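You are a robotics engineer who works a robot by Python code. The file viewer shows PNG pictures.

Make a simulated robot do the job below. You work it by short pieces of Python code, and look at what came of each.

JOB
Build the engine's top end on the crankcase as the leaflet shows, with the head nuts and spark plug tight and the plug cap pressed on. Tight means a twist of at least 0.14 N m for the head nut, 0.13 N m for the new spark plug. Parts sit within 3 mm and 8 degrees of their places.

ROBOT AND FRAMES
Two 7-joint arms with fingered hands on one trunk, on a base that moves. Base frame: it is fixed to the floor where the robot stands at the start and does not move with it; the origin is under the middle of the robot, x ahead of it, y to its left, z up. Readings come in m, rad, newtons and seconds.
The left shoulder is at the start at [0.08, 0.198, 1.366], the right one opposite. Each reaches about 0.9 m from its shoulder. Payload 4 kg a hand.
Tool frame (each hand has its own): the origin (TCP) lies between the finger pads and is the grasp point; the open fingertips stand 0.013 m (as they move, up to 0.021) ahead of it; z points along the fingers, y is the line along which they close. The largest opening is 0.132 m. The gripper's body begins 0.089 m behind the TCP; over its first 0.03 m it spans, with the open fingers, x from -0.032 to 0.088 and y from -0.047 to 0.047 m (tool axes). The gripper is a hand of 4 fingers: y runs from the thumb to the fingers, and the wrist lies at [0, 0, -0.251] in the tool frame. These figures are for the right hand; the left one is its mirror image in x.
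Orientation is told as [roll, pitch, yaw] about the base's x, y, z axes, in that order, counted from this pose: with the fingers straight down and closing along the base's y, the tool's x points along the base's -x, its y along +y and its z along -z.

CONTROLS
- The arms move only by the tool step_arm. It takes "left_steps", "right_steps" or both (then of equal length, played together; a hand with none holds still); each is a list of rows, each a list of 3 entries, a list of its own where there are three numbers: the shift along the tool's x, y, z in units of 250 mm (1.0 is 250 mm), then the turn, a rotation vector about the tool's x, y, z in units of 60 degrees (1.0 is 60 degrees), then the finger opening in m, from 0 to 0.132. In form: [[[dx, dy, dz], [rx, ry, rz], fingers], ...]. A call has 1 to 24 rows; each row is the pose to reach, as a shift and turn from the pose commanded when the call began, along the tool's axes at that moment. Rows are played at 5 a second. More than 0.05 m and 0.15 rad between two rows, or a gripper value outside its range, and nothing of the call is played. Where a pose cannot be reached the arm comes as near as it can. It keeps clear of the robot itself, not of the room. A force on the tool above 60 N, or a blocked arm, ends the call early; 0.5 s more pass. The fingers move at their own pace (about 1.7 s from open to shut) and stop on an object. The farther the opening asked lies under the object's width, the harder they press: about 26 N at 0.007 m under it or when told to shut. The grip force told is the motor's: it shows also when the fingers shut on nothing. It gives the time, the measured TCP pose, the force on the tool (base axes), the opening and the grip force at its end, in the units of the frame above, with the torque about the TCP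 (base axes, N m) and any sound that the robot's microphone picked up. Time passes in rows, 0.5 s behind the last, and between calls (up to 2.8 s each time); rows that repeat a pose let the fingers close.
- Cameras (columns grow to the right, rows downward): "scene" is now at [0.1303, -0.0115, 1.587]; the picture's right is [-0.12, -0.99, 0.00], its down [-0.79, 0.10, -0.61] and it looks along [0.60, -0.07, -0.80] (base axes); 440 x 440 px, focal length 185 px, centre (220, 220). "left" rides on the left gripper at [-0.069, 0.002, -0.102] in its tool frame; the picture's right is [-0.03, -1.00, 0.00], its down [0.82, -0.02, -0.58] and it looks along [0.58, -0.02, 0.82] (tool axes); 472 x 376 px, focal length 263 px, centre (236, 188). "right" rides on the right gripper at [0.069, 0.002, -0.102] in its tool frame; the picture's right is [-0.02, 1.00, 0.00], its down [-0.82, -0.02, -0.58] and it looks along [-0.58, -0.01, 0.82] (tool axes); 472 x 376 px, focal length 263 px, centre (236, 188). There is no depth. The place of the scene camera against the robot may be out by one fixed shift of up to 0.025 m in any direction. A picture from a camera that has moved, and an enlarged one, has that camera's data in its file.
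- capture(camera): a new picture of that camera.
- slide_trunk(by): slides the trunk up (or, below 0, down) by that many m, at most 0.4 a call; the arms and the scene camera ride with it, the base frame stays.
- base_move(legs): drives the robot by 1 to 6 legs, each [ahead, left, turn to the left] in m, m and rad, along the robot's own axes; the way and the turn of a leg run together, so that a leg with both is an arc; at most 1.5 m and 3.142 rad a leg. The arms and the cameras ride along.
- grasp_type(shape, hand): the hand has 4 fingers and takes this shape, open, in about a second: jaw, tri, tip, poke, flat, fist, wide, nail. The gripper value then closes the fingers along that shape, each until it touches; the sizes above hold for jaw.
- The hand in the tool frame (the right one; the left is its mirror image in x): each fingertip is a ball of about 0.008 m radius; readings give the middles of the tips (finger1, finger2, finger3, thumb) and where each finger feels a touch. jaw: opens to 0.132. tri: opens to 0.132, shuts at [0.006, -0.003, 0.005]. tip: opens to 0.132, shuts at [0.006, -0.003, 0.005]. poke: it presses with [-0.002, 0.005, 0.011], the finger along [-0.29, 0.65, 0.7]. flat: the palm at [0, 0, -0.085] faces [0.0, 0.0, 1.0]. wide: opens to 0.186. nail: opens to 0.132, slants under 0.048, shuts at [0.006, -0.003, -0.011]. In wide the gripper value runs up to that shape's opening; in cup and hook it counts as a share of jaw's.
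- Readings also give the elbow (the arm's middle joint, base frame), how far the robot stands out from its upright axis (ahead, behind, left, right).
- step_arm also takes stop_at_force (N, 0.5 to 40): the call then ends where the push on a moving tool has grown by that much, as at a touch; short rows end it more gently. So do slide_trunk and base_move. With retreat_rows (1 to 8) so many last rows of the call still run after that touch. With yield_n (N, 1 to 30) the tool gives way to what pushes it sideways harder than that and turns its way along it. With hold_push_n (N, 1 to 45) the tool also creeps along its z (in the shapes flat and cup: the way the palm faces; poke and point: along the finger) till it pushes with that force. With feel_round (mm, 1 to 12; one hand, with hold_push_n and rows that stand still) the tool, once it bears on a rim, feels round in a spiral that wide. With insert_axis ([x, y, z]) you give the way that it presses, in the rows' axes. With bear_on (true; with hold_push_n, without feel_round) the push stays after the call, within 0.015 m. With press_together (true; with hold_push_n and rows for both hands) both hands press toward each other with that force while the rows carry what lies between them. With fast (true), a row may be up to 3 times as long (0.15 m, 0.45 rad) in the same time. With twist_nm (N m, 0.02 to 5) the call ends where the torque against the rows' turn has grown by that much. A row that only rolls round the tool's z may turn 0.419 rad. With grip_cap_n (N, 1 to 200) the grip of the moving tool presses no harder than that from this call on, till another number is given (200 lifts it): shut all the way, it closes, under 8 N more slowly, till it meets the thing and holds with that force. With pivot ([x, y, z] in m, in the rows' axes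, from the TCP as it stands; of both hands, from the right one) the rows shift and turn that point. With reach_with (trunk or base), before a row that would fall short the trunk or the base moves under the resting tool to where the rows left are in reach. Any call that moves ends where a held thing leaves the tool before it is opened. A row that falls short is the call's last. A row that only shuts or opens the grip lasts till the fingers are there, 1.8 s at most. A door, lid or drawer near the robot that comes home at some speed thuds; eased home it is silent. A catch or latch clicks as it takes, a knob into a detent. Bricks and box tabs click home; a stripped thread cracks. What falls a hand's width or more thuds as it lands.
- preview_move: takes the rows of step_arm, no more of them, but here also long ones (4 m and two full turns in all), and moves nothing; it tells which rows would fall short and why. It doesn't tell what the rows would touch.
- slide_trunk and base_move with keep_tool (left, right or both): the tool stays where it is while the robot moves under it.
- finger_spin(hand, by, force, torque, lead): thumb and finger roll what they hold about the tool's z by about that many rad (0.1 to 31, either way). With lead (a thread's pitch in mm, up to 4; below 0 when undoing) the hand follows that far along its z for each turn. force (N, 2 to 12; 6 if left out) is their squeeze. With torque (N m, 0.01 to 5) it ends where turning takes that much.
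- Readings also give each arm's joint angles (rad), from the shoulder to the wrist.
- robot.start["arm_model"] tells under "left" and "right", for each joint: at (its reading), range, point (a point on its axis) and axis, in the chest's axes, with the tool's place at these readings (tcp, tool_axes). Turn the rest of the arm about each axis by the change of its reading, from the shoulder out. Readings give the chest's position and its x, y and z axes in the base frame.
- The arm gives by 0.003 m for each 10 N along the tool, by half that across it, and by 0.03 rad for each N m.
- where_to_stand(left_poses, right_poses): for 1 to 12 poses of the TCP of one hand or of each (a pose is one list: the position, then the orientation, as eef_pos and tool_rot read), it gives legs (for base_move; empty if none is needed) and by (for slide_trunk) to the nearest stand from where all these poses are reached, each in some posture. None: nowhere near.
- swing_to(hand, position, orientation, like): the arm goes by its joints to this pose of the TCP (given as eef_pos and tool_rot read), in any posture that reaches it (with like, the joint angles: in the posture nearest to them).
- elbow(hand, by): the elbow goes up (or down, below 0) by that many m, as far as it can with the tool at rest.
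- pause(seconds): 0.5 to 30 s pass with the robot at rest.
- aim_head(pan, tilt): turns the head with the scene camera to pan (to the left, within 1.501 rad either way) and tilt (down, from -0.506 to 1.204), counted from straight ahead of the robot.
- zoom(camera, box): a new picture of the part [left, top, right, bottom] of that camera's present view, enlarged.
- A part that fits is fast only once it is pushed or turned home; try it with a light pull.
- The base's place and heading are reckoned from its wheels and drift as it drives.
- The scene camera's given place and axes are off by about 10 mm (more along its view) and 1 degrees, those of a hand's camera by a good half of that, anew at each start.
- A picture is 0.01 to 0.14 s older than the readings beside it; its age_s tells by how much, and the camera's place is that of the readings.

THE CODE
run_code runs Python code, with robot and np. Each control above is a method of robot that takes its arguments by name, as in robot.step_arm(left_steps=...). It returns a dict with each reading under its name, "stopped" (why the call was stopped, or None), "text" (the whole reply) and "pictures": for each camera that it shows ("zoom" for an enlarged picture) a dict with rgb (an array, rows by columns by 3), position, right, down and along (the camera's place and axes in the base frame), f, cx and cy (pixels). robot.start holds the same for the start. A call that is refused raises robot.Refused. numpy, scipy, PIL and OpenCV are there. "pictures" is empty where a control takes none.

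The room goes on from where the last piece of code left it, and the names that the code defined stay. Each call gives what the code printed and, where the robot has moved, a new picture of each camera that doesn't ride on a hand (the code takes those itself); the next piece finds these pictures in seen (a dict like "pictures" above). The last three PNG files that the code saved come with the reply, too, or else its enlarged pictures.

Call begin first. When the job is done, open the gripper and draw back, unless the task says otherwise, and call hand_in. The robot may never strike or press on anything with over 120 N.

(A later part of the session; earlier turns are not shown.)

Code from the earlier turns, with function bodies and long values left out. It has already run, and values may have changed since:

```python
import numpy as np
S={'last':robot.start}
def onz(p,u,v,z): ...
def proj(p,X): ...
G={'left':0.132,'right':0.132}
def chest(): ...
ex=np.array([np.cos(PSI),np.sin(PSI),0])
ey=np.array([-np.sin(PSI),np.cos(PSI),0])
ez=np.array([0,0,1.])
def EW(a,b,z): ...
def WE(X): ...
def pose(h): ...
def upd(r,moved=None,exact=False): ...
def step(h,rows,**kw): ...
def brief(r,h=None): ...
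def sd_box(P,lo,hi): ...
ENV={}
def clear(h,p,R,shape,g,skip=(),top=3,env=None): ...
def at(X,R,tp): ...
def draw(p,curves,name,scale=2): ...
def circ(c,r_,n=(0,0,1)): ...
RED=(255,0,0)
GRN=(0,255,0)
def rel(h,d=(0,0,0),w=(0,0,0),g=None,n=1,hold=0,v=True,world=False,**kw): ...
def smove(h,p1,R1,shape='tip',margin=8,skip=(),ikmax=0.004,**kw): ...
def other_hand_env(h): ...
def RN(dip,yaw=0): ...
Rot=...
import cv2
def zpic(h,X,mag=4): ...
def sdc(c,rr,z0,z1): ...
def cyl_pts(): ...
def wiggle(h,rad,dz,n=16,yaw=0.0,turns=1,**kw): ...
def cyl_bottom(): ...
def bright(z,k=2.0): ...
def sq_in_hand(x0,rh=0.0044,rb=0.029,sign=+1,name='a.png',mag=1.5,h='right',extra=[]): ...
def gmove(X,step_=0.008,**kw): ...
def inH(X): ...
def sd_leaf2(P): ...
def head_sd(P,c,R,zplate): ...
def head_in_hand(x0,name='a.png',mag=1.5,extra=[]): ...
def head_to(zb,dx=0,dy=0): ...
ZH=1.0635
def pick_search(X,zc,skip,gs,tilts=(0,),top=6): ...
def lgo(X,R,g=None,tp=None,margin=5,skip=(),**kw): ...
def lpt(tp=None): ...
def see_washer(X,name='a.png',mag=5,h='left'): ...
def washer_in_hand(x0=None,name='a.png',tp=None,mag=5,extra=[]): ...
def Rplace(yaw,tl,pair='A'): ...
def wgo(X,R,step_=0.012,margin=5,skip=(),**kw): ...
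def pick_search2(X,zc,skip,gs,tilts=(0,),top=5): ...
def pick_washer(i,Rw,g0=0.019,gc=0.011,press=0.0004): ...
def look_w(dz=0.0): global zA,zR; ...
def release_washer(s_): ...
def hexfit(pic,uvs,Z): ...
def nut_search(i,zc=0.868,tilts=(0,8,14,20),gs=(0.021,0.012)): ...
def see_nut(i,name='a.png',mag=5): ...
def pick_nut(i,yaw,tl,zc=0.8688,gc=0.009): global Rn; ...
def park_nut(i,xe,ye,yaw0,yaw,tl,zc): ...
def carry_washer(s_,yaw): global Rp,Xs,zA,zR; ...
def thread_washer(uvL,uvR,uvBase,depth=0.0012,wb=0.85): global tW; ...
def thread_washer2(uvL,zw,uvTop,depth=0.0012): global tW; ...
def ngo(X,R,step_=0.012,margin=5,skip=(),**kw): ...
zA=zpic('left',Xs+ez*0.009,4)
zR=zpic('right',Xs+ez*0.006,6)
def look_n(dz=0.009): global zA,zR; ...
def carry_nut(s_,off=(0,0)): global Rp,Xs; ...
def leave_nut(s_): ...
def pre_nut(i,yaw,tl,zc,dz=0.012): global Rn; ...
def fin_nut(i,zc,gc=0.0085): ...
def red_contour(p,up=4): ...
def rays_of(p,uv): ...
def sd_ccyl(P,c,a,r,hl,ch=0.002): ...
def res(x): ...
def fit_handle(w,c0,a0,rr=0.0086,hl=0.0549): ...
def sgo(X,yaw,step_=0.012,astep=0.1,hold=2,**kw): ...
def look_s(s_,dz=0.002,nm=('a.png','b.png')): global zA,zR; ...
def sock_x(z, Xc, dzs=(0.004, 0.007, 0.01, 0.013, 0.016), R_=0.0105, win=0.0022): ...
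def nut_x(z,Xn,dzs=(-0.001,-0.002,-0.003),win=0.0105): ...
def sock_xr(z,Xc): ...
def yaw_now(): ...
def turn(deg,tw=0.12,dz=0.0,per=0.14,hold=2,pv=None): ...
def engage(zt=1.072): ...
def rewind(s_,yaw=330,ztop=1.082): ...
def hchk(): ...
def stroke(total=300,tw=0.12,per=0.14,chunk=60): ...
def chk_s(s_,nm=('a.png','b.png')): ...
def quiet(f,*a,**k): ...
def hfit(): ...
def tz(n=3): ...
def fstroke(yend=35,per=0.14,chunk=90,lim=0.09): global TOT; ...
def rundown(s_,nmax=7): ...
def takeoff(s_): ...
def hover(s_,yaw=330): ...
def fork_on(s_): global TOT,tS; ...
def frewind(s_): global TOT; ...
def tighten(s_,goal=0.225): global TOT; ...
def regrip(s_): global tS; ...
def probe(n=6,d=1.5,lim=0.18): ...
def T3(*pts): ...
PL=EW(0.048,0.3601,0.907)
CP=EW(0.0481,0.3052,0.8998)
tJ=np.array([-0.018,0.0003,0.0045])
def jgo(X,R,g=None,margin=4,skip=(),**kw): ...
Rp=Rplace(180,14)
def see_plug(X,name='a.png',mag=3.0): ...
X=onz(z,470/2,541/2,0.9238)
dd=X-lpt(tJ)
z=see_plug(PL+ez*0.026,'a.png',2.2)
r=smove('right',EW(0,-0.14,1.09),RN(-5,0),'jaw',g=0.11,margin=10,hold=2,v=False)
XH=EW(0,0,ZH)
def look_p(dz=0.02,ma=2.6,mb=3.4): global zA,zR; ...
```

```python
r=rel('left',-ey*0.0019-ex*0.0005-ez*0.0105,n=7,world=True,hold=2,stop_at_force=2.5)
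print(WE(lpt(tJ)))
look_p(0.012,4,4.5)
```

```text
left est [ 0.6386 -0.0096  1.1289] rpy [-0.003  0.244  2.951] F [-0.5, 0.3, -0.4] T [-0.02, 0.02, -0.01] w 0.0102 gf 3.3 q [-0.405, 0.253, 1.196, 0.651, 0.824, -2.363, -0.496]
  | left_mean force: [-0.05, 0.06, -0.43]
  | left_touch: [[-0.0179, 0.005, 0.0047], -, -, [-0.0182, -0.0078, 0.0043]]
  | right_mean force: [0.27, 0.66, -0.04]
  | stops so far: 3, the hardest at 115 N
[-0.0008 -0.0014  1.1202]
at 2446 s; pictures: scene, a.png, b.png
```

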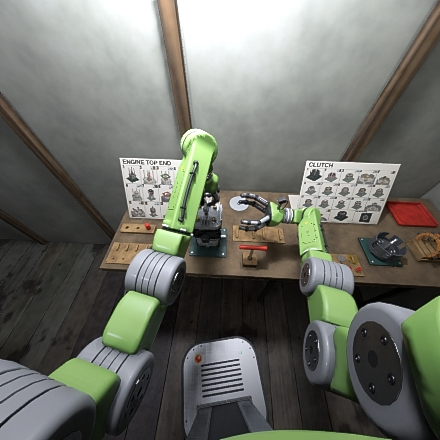

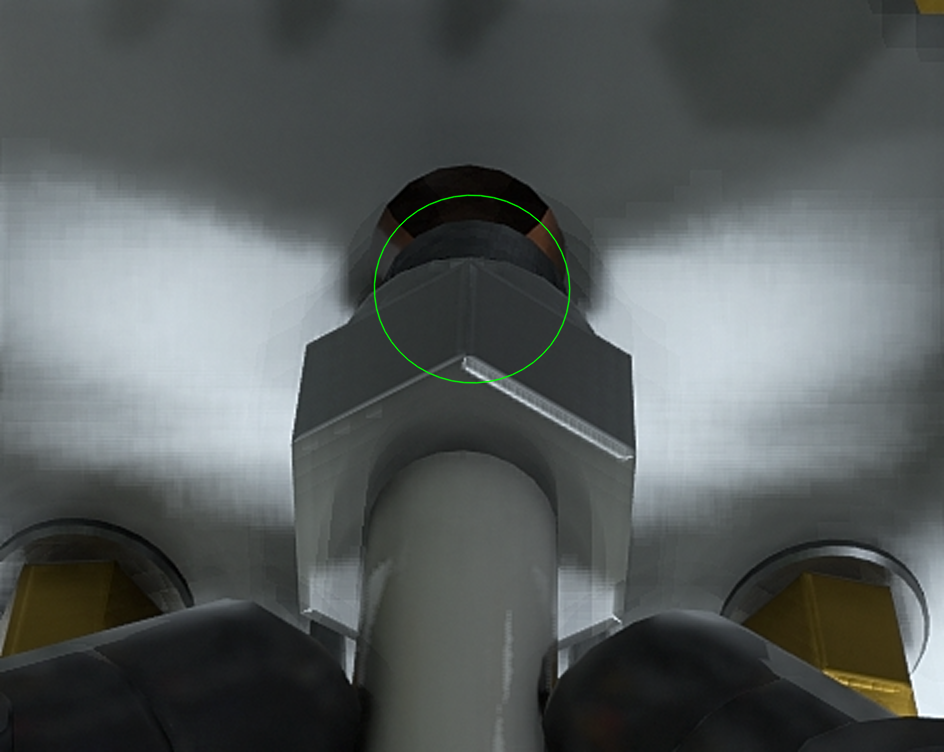

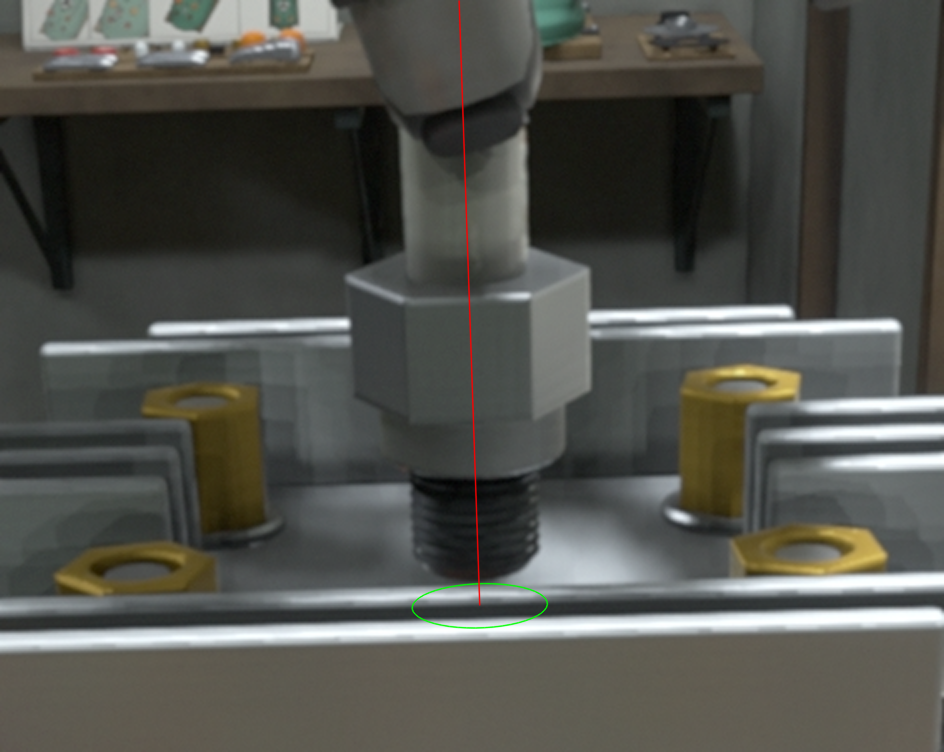

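```python
r=rel('left',-ey*0.0003-ex*0.0006-ez*0.002,n=3,world=True,hold=1,v=False)
r=rel('left',-ez*0.005,n=10,world=True,hold=2,stop_at_force=2.0)
print(WE(lpt(tJ)))
look_p(0.012,4,4.5)
```

```text
left est [ 0.6383 -0.0097  1.1224] rpy [-0.004  0.244  2.95 ] F [0.8, -0.2, -0.7] T [0.01, -0.01, 0.03] w 0.0102 gf 3.6 q [-0.405, 0.241, 1.185, 0.661, 0.812, -2.346, -0.506]
  | left_mean force: [0.33, -0.03, -0.19]
  | left_touch: [[-0.018, 0.0046, 0.005], -, -, [-0.0174, -0.0066, 0.0052]]
  | right_mean force: [0.13, 0.01, 0.02]
  | stops so far: 3, the hardest at 115 N
[-0.0012 -0.0015  1.1137]
at 2450 s; pictures: scene, a.png, b.png
```

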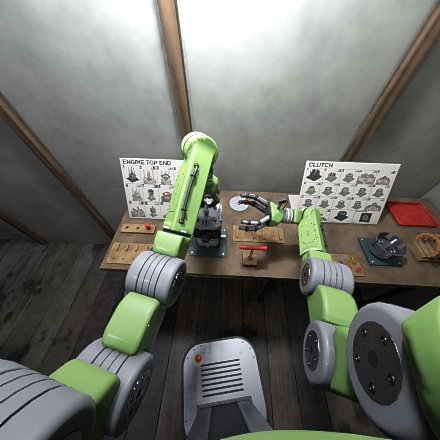

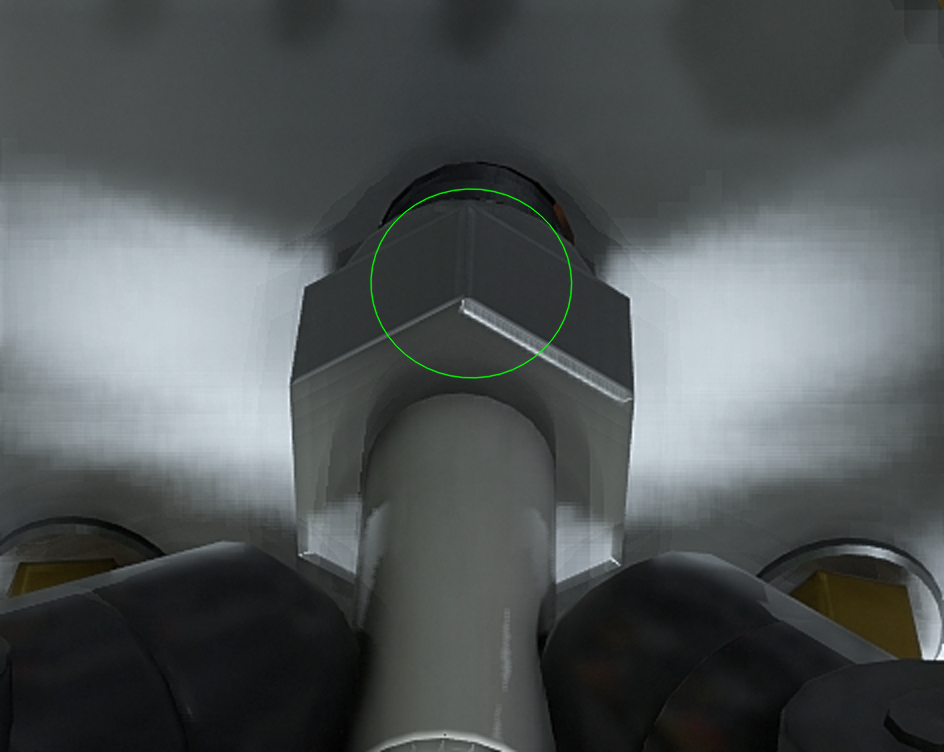

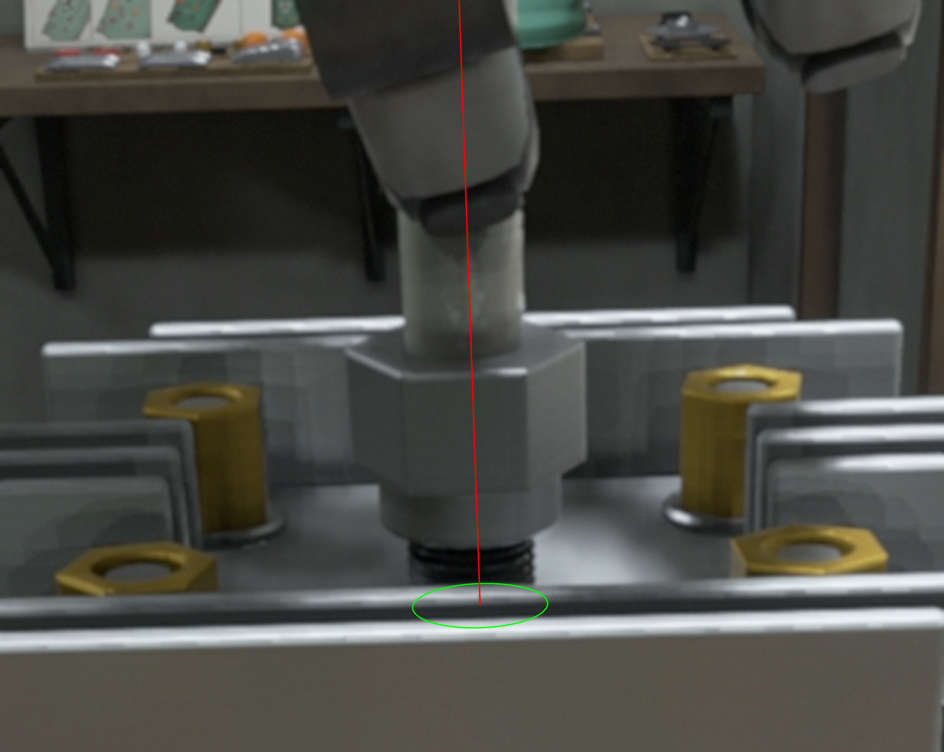

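```python
r=rel('left',ey*0.0009-ez*0.0045,n=9,world=True,hold=2,stop_at_force=2.0)
print(WE(lpt(tJ)))
look_p(0.03,2.6,4)
```

```text
left est [ 0.6386 -0.0093  1.1208] rpy [-0.005  0.242  2.95 ] F [-1.2, -0.1, 0.1] T [-0.05, 0.02, 0.0] w 0.0097 gf 3.8 q [-0.405, 0.239, 1.183, 0.663, 0.81, -2.342, -0.51]
STOPPED: stopped in row 5 (left hand): the force on the tool changed by as much as was asked; the commanded pose now lies on the row's line, as far along as the tool got
  | left_touch: [[-0.0173, 0.0044, 0.0035], -, -, [-0.0176, -0.0064, 0.0048]]
  | stops so far: 3, the hardest at 115 N
  | stopped in row 5 (left hand): the force on the tool changed by as much as was asked; the commanded pose now lies on the row's line, as far along as the tool got
[-0.001  -0.0011  1.1121]
at 2451 s; pictures: scene, a.png, b.png
```

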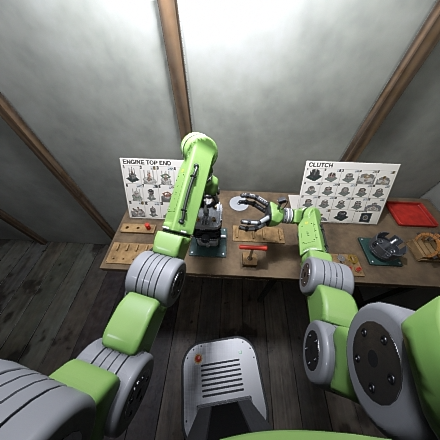

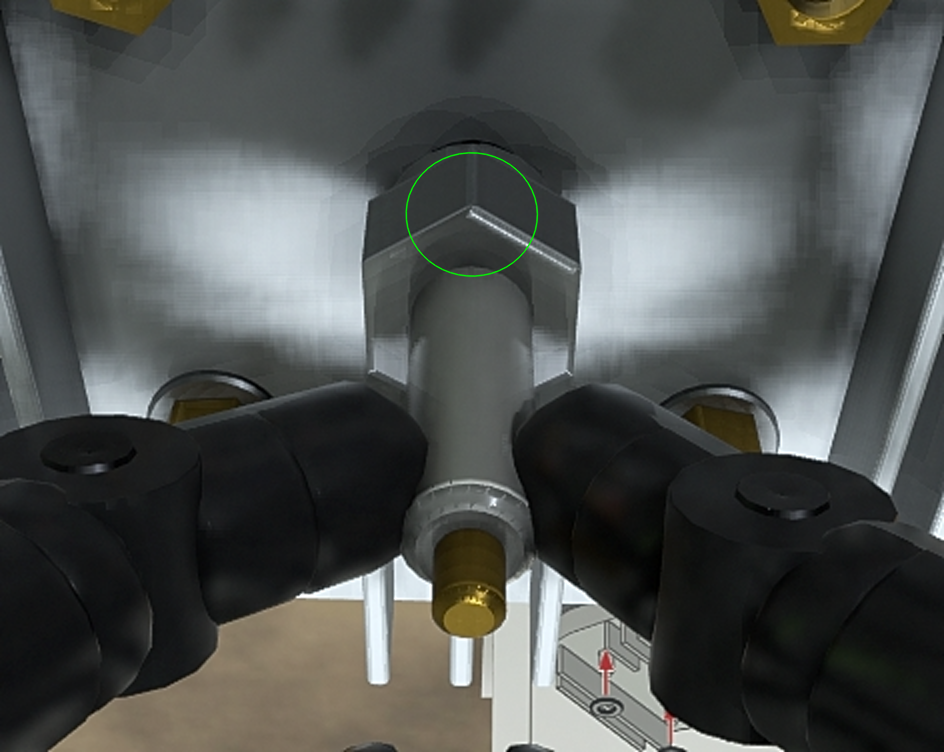

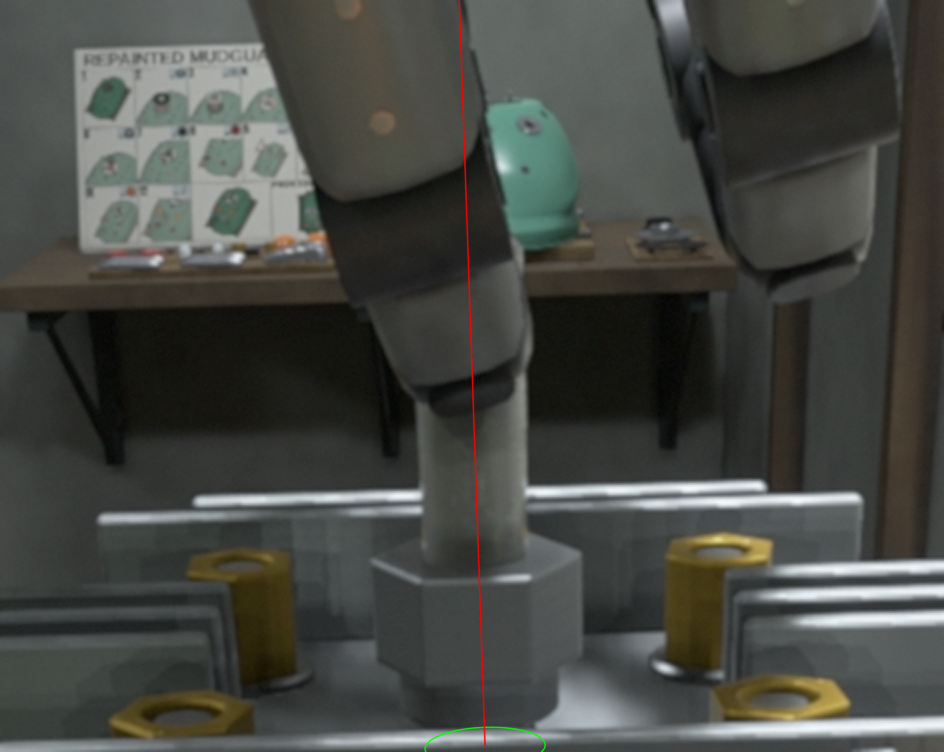

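```python
r=rel('left',g=0.024,hold=4)
look_p(0.03,2.6,4)
z=zpic('left',EW(0,0,1.112),4);draw(bright(z,1.2),[(circ(EW(0,0,1.126),0.002),GRN)],'c.png')
```

```text
left est [ 0.6385 -0.0098  1.1215] rpy [-0.005  0.243  2.95 ] F [0.4, -0.4, 0.0] T [-0.01, 0.0, 0.01] w 0.0251 gf 0.0 q [-0.405, 0.237, 1.185, 0.663, 0.81, -2.342, -0.508]
  | left_mean force: [-0.16, 0.15, -0.07]
  | right_mean force: [-0.01, 0.16, -0.21]
  | stops so far: 3, the hardest at 115 N
at 2453 s; pictures: scene, a.png, b.png, c.png
```

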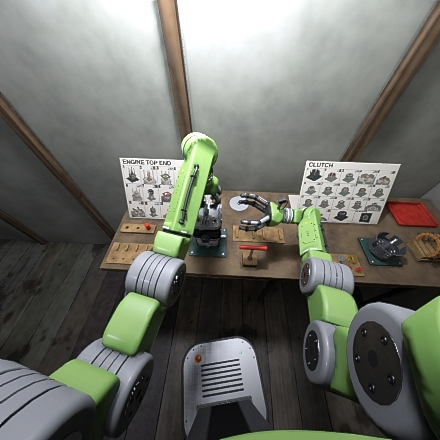

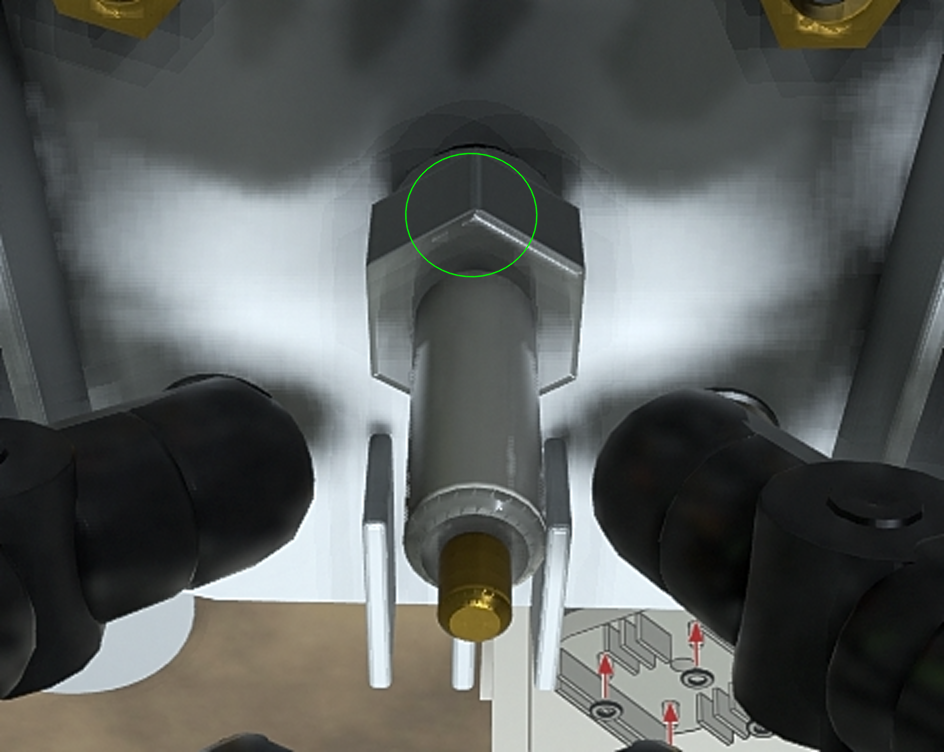

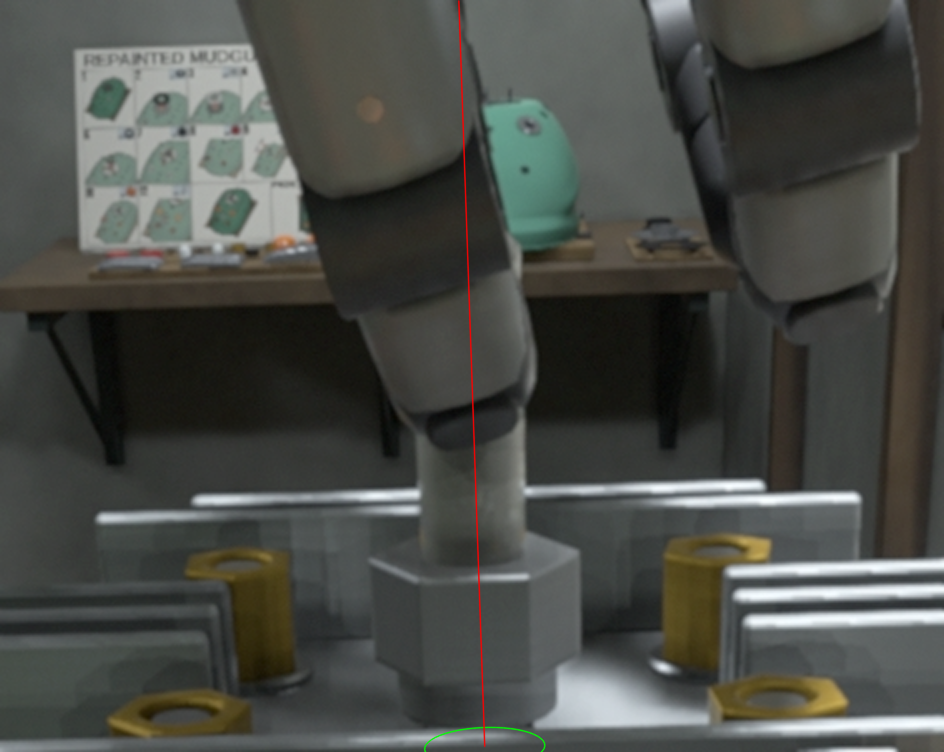

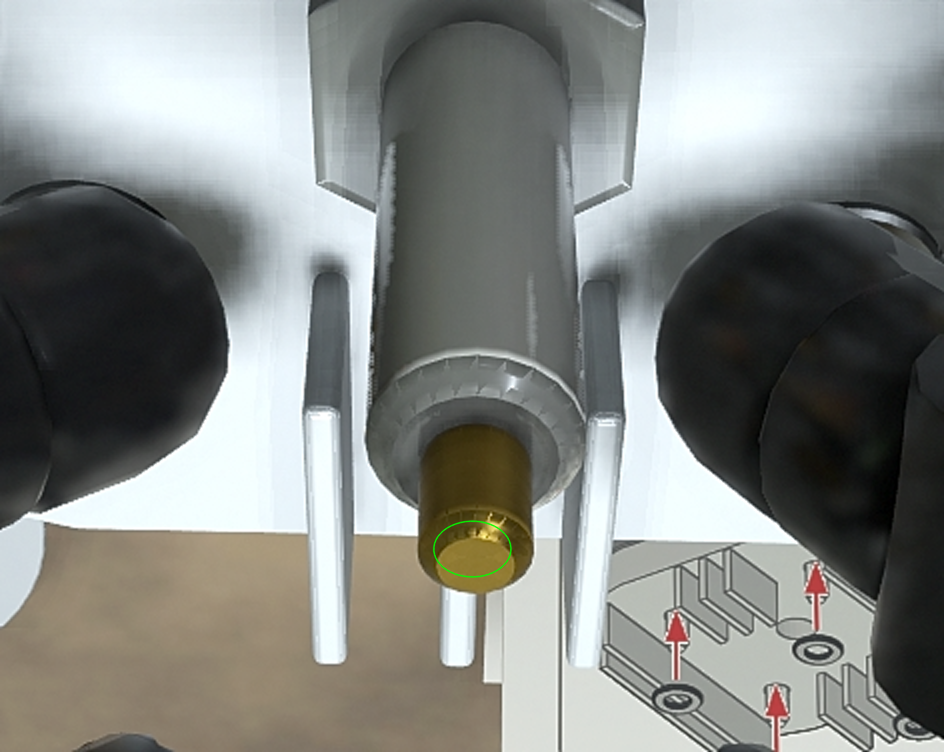

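```python
PA_=EW(-0.0005,0.0002,1.104)
ENV['plug']=lambda P:np.minimum(sdc(PA_,0.012,1.06,1.086)(P),sdc(PA_,0.006,1.06,1.128)(P))
def orbit(yaw,z,tl=0,g=None,per=0.14,hold=0,**kw):
    # move so that the pinch point stays on the plug's axis
    y0=yaw_now();p0,R0_=pose('left');t0=np.degrees(np.arcsin(R0_[2,0]))*-1
    X0=lpt(tJ);X1=np.array([PA_[0],PA_[1],z]);n=max(2,int(np.ceil(abs(np.radians(yaw-y0))/per)),int(np.ceil(abs(np.radians(tl-t0))/0.08)))
    way=[(X0+(X1-X0)*k/n,Rplace(y0+(yaw-y0)*k/n,t0+(tl-t0)*k/n)) for k in range(1,n+1)]
    for i in range(0,n,20):
        p0,Rs=pose('left');gg=G['left'] if g is None else g
        rows=[[list(map(float,Rs.T@(at(X,R,tJ)-p0)/0.25)),list(map(float,Rot.from_matrix(Rs.T@R).as_rotvec()/(np.pi/3))),float(gg)] for X,R in way[i:i+20]]
        if i+20>=n: rows+=[rows[-1]]*hold
        r=step('left',rows,**kw)
        if r['stopped'] or 'out of reach' in r['text']: print(r['stopped'],r['text'][-300:]);break
    return r
p0,R0_=pose('left');print(np.degrees(np.arcsin(R0_[2,0])),clear('left',at(PA_,Rplace(330,0),tJ),Rplace(330,0),'jaw',0.026))
```

```text
13.939636324838641 [(6.7, 'plug', 'dist'), (12.2, 'nFL', 'dist'), (15.0, 'headE', 'dist')]
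at 2453 s; pictures: none, as the robot has not moved
```

```python
def tilt_now(): return np.degrees(np.arcsin(pose('left')[1][2,0]))
def orbit(yaw,z,tl=0,g=None,per=0.14,hold=0,**kw):
    y0=yaw_now();t0=tilt_now()
    X0=lpt(tJ);X1=np.array([PA_[0],PA_[1],z]);n=max(2,int(np.ceil(abs(np.radians(yaw-y0))/per)),int(np.ceil(abs(np.radians(tl-t0))/0.05)),int(np.linalg.norm(X1-X0)/0.004))
    way=[(X0+(X1-X0)*k/n,Rplace(y0+(yaw-y0)*k/n,t0+(tl-t0)*k/n)) for k in range(1,n+1)]
    for i in range(0,n,20):
        p0,Rs=pose('left');gg=G['left'] if g is None else g
        rows=[[list(map(float,Rs.T@(at(X,R,tJ)-p0)/0.25)),list(map(float,Rot.from_matrix(Rs.T@R).as_rotvec()/(np.pi/3))),float(gg)] for X,R in way[i:i+20]]
        if i+20>=n: rows+=[rows[-1]]*hold
        r=step('left',rows,**kw)
        if r['stopped'] or 'out of reach' in r['text']: print(r['stopped'],r['text'][-300:]);break
    return r
r=orbit(180,1.104,0,g=0.03,per=0.12)
r=orbit(330,1.104,0,per=0.13,hold=2);brief(r,'left')
def see_p(name='a.png',zt=1.127,mag=3.2):
    z=zpic('left',np.array([PA_[0],PA_[1],1.10]),mag)
    draw(bright(z,1.2),[(circ(np.array([PA_[0],PA_[1],zt]),0.002),GRN),(lpt(tJ)[None],RED)],name);return z
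z=see_p()
```

```text
left est [0.6096 0.0058 1.1074] rpy [ 0.001  0.001 -0.713] F [0.4, 1.1, 0.1] T [0.02, -0.01, -0.01] w 0.029 gf 0.1 q [-0.375, 0.38, 1.424, 0.019, 0.84, -2.304, 2.077]
  | left_mean force: [0.21, 0.33, 0.31]
  | right_mean force: [-0.18, -0.33, 0.98]
  | stops so far: 3, the hardest at 115 N
at 2460 s; pictures: scene, a.png
```

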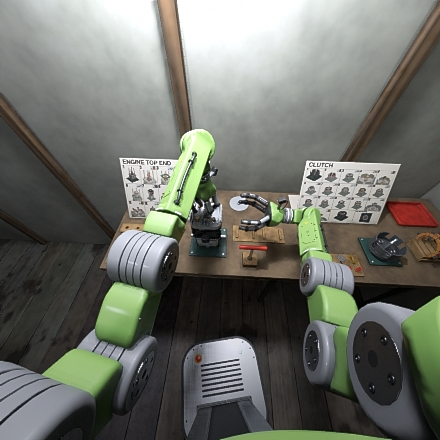

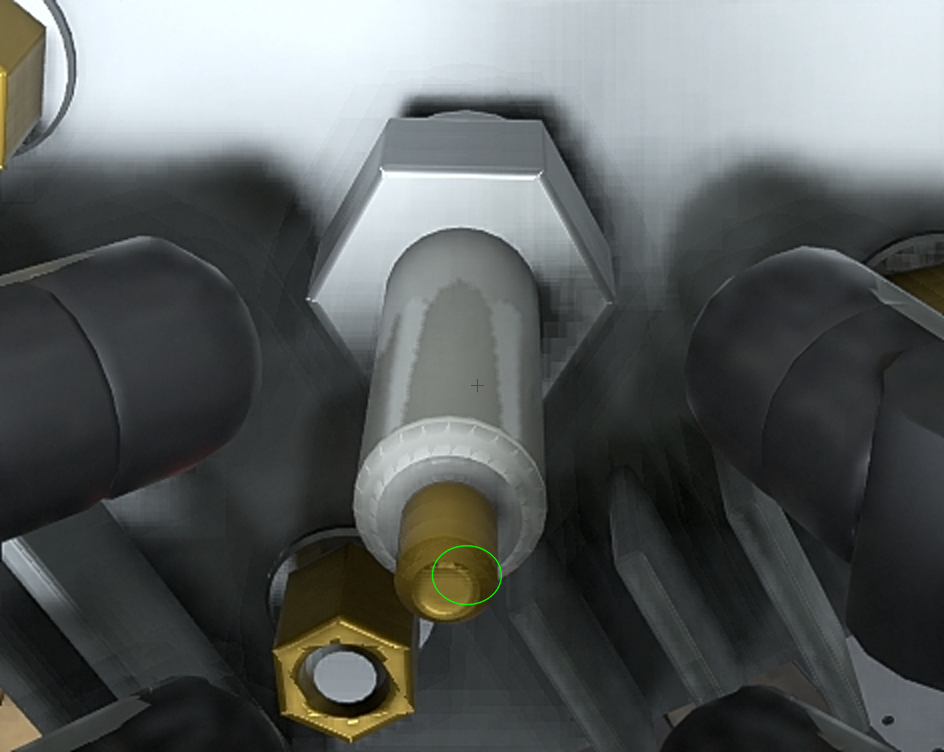

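```python
def term(z,zt):
    im=np.asarray(z['rgb']).astype(np.float32);m=((im[...,0]-im[...,2])/(im[...,0]+im[...,2]+8)>0.22).astype(np.uint8)
    m=cv2.morphologyEx(m,cv2.MORPH_CLOSE,np.ones((3,3),np.uint8));m=cv2.morphologyEx(m,cv2.MORPH_OPEN,np.ones((5,5),np.uint8))
    pts=np.argwhere(m)[:,::-1]+0.5
    # fit: silhouette of the terminal (r 3 mm, 8 mm long) covering gold pixels
    def score(X):
        P=np.vstack([circ(X-ez*0.001,0.003),circ(X-ez*0.008,0.003),circ(X,0.002)]);uv=proj(z,P)
        h=cv2.convexHull(np.round((uv-0.5)*16).astype(np.int32));k=np.zeros(m.shape,np.uint8);cv2.fillConvexPoly(k,h,1,cv2.LINE_8,4)
        ring=cv2.dilate(k,np.ones((7,7),np.uint8))-k
        return m[k>0].mean()-m[ring>0].mean()
    X=np.array([PA_[0],PA_[1],zt])
    for st in (0.001,0.0003,0.0001):
        c=[X+st*(i*ex+j*ey) for i in range(-3,4) for j in range(-3,4)];s=[score(x) for x in c];X=c[int(np.argmax(s))]
    return X,max(s)
X,s=term(z,1.127);print(WE(X),s)
def centre(zt,name=None):
    z=zpic('left',np.array([PA_[0],PA_[1],1.11]),3.2);X,s=term(z,zt);d=X-lpt(tJ);d[2]=0
    if name: draw(bright(z,1.2),[(circ(X,0.002),GRN),(lpt(tJ)[None],RED)],name)
    return d,s
d,s=centre(1.127);r=rel('left',d,n=2,world=True,g=0.018,hold=3,v=False)
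d,s=centre(1.127);print(np.round(d*1000,2),s)
r=rel('left',g=0.005,hold=4,grip_cap_n=9)
def pturn(deg,tw=0.1,per=0.12,hold=2,lead=0.00125):
    a=np.radians(deg);n=max(1,int(np.ceil(abs(a)/per)));ax=pose('left')[1].T@(-ez)
    rows=[[list(map(float,ax*lead*deg/360*k/n/0.25)),list(map(float,ax*a*k/n/(np.pi/3))),G['left']] for k in range(1,n+1)];rows+=[rows[-1]]*hold
    kw=dict(pivot=[float(v) for v in tJ])
    if tw: kw['twist_nm']=tw
    r=step('left',rows,**kw)
    print('yaw',round(yaw_now(),1),np.round(WE(lpt(tJ)),4),'T',r['left_wrist_torque'],'F',r.get('left_mean force',r['left_force']),'w',r['left_gripper_width'],r['left_grip_force'],r.get('left_touch'),r['stopped'] or '')
    return r
z=see_p('c.png')
r=pturn(45);z=see_p('b.png')
r=pturn(45);z=see_p('a.png')
```

```text
[-0.0011  0.0019  1.127 ] 0.7892640164646941
[ 0.74 -0.35  0.  ] 0.8055229397695152
left est [0.6094 0.0083 1.1079] rpy [ 0.002  0.003 -0.714] F [-0.3, 0.6, 0.0] T [0.0, 0.03, -0.05] w 0.0099 gf 8.9 q [-0.372, 0.374, 1.435, 0.019, 0.843, -2.307, 2.073]
  | left_mean force: [-0.11, -0.3, 0.19]
  | left_touch: [[-0.018, 0.0059, 0.0037], -, -, [-0.0191, -0.0057, 0.0052]]
  | right_mean force: [-0.09, 0.16, 0.08]
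  | stops so far: 3, the hardest at 115 N
yaw 284.9 [-0.0009  0.0016  1.1027] T [0.02, -0.02, 0.0] F [0.22, 0.07, -0.03] w 0.0096 8.9 [[-0.0187, 0.006, 0.0057], None, None, [-0.019, -0.0061, 0.0053]] 
yaw 239.9 [-0.0008  0.0024  1.1033] T [-0.01, -0.01, 0.05] F [2.0, -1.55, -0.12] w 0.0092 8.6 [[-0.0186, 0.0065, 0.0048], None, None, [-0.0187, -0.0053, 0.0046]]
at 2467 s; pictures: scene, c.png, b.png, a.png
```

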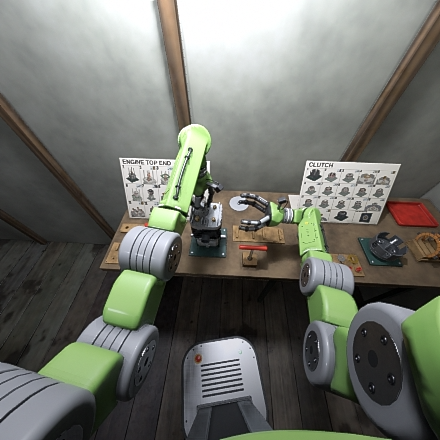

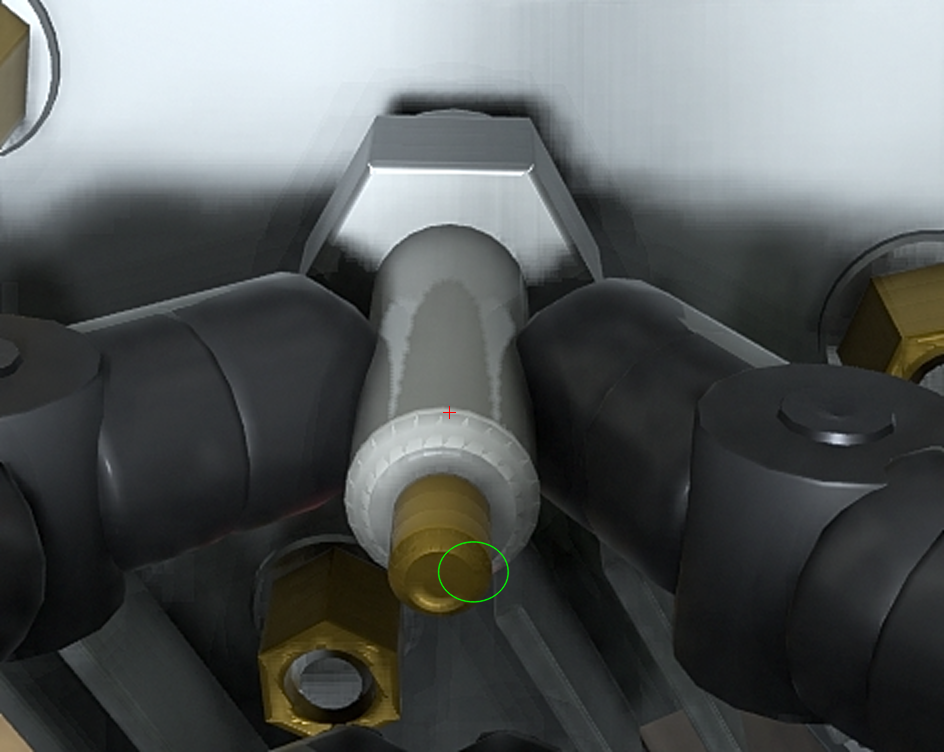

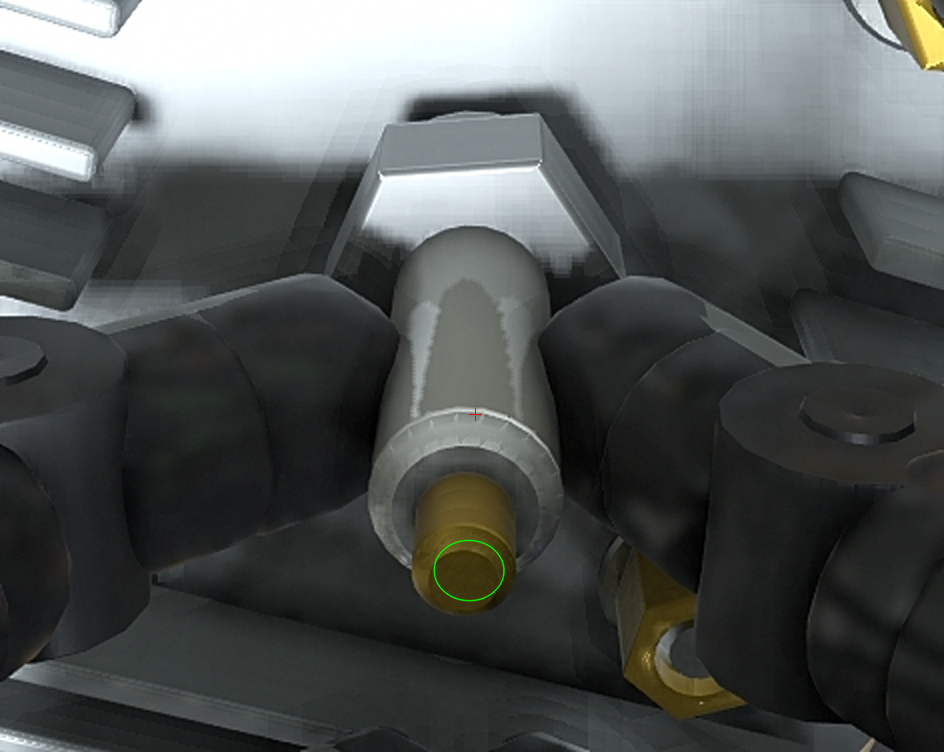

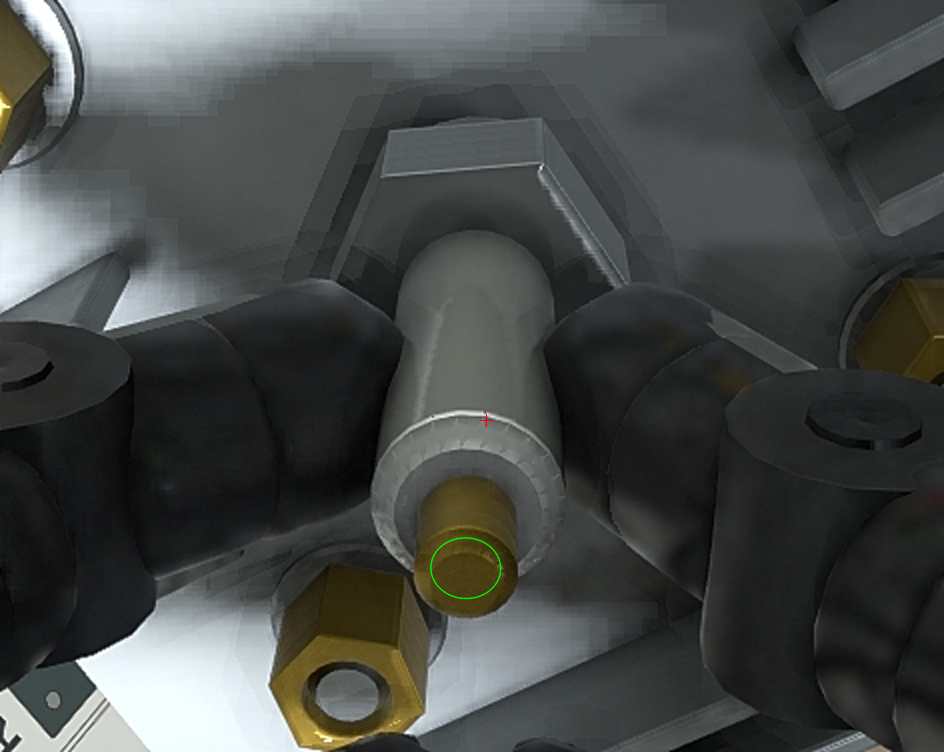

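```python
def axis_tq(r):
    p,R=pose('left');F=np.array(r.get('left_mean force',r['left_force']));return r['left_wrist_torque'][2]-np.cross(R@tJ,F)[2]
def ptq(n=3): return np.mean([axis_tq(upd(robot.pause(seconds=0.5))) for k in range(n)])
PT=85
def pstroke(yend=42,chunk=48,lim=0.075,per=0.12):
    global PT
    r=S['last']
    while yaw_now()>yend+2:
        F=np.array(r.get('left_mean force',[0,0,0]),float);F[2]=0
        if np.linalg.norm(F)>1.2: rel('left',F*0.0003,n=1,world=True,v=False)
        y0=yaw_now();r=quiet(pturn,min(chunk,y0-yend),per=per);PT+=y0-yaw_now();t=axis_tq(r)
        print(' tot',round(PT),'yaw',round(yaw_now()),'tq',round(t,3),'F',r.get('left_mean force'),'w',r['left_gripper_width'],r['left_grip_force'],[None if k is None else round(k[0],4) for k in r.get('left_touch',[])],r['stopped'] or '')
        if r['stopped'] or (t>lim and ptq()>lim): return False
    return True
def prewind(cap=9,yaw=332):
    zt=1.127-0.00125*PT/360
    r=rel('left',g=0.03,hold=3,v=False)
    r=orbit(yaw,zt-0.023,0,per=0.135,hold=2)
    d,s=centre(zt);print('  centre',np.round(d*1000,1),round(s,2))
    if s<0.5 or np.linalg.norm(d)>0.004: raise RuntimeError('plug not found')
    r=rel('left',d*0.8,n=2,world=True,g=0.018,hold=3,v=False)
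    r=rel('left',g=0.005,hold=4,grip_cap_n=cap,v=False)
free=pstroke();z=see_p('c.png')
if free: prewind()
z=see_p('a.png')
zR=zpic('right',XH+ez*0.02,4.5);draw(bright(zR,1.3),[(circ(XH,0.0072),GRN)],'b.png')
```

```text
tot 133 yaw 192 tq 0.043 F [2.03, -1.46, 0.19] w 0.0092 9.2 [-0.0189, None, None, -0.0172] 
 tot 181 yaw 144 tq 0.044 F [0.25, -3.15, 0.48] w 0.0092 8.8 [-0.0188, None, None, -0.0177] 
 tot 229 yaw 96 tq 0.064 F [-1.43, -0.09, 0.36] w 0.0103 8.9 [-0.0184, None, None, -0.0183] 
 tot 277 yaw 48 tq 0.051 F [-1.98, 0.48, -0.06] w 0.0104 9.2 [-0.0194, None, None, -0.0178] 
 tot 283 yaw 42 tq 0.018 F [-1.71, 0.35, -0.04] w 0.0104 8.4 [-0.0185, None, None, -0.0182] 
  centre [0.7 2.1 0. ] 0.84
at 2492 s; pictures: scene, c.png, a.png, b.png
```

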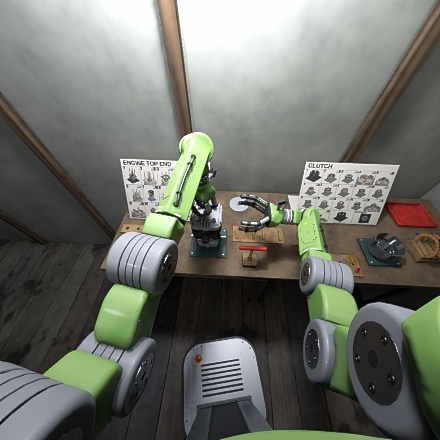

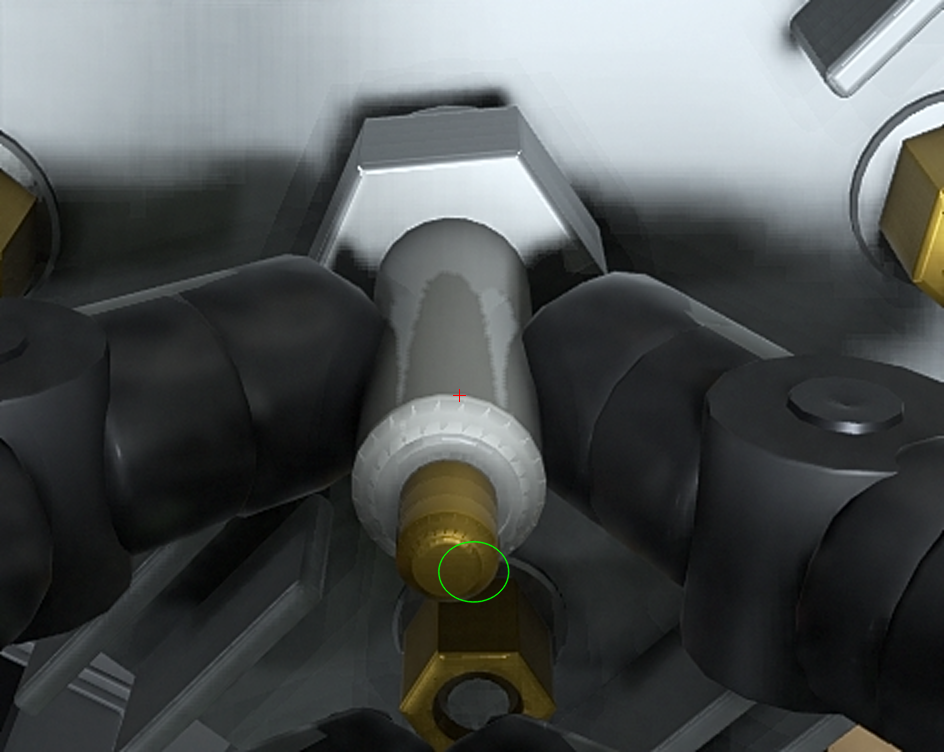

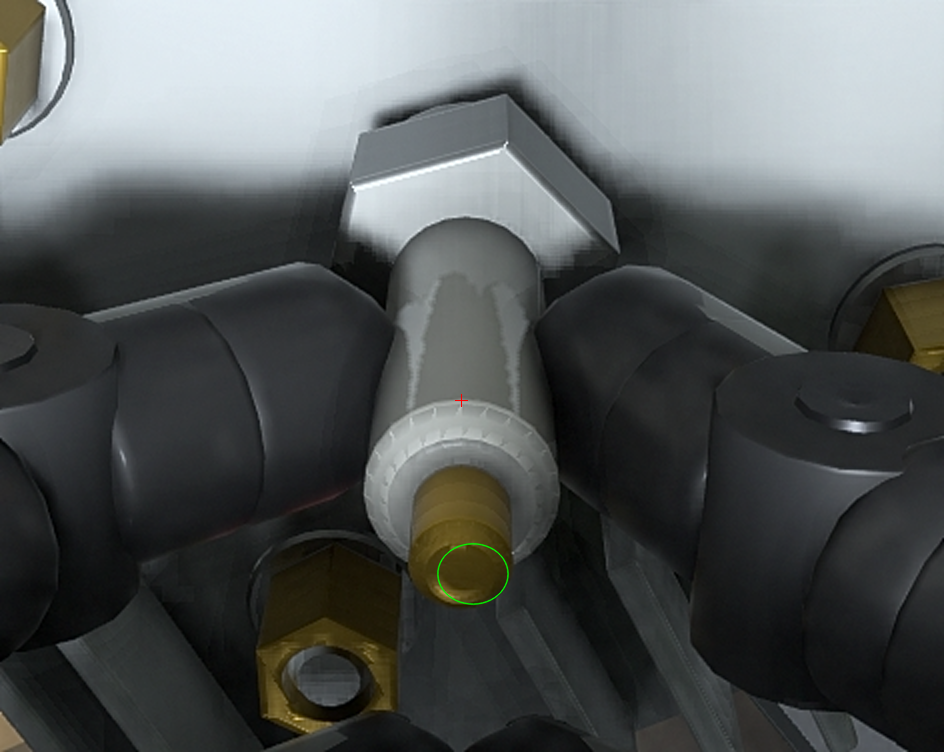

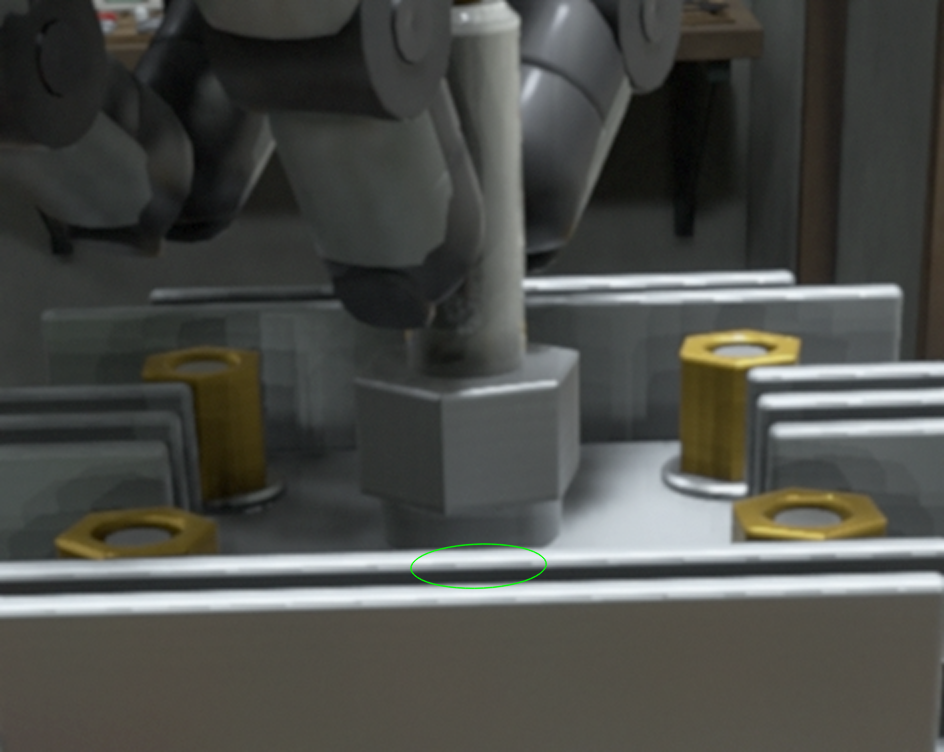

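```python
for k in range(2):
    free=pstroke(chunk=58,lim=0.085);z=see_p('c.png' if k==0 else 'a.png',zt=1.127-0.00125*PT/360)
    if not free: break
    prewind()
zR=zpic('right',XH+ez*0.02,4.5);draw(bright(zR,1.3),[(circ(XH,0.0072),GRN)],'b.png')
```

```text
tot 341 yaw 274 tq 0.027 F [-1.5, -0.05, -0.16] w 0.0093 3.9 [-0.0191, None, None, -0.0187] 
 tot 399 yaw 216 tq 0.023 F [2.03, -1.32, 0.08] w 0.0088 9.0 [-0.0185, None, None, -0.0184] 
 tot 457 yaw 158 tq 0.023 F [-0.87, -1.87, -0.63] w 0.009 9.2 [-0.018, None, None, -0.0179] 
 tot 515 yaw 100 tq 0.028 F [-1.24, -3.31, 0.36] w 0.0079 9.1 [-0.0189, None, None, -0.0192] 
 tot 573 yaw 42 tq 0.011 F [-2.22, 1.14, -0.04] w 0.0083 8.4 [-0.0191, None, None, -0.0187] 
  centre [0.7 2.2 0. ] 0.8
 tot 631 yaw 274 tq 0.044 F [-0.81, -0.22, -0.05] w 0.0083 9.0 [-0.0182, None, None, -0.0196] 
 tot 689 yaw 216 tq 0.03 F [0.58, -1.59, 0.24] w 0.008 8.9 [-0.0175, None, None, -0.0194] 
 tot 747 yaw 158 tq 0.052 F [1.06, -2.47, 0.24] w 0.0084 9.4 [-0.0179, None, None, -0.0175] 
 tot 805 yaw 100 tq 0.023 F [-2.03, -1.86, 0.2] w 0.0078 8.7 [-0.0179, None, None, -0.0177] 
 tot 863 yaw 42 tq 0.023 F [-1.83, 0.65, -0.25] w 0.0079 8.7 [-0.0178, None, None, -0.0185] 
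  centre [-1.   1.8  0. ] 0.9
at 2548 s; pictures: scene, c.png, a.png, b.png
```

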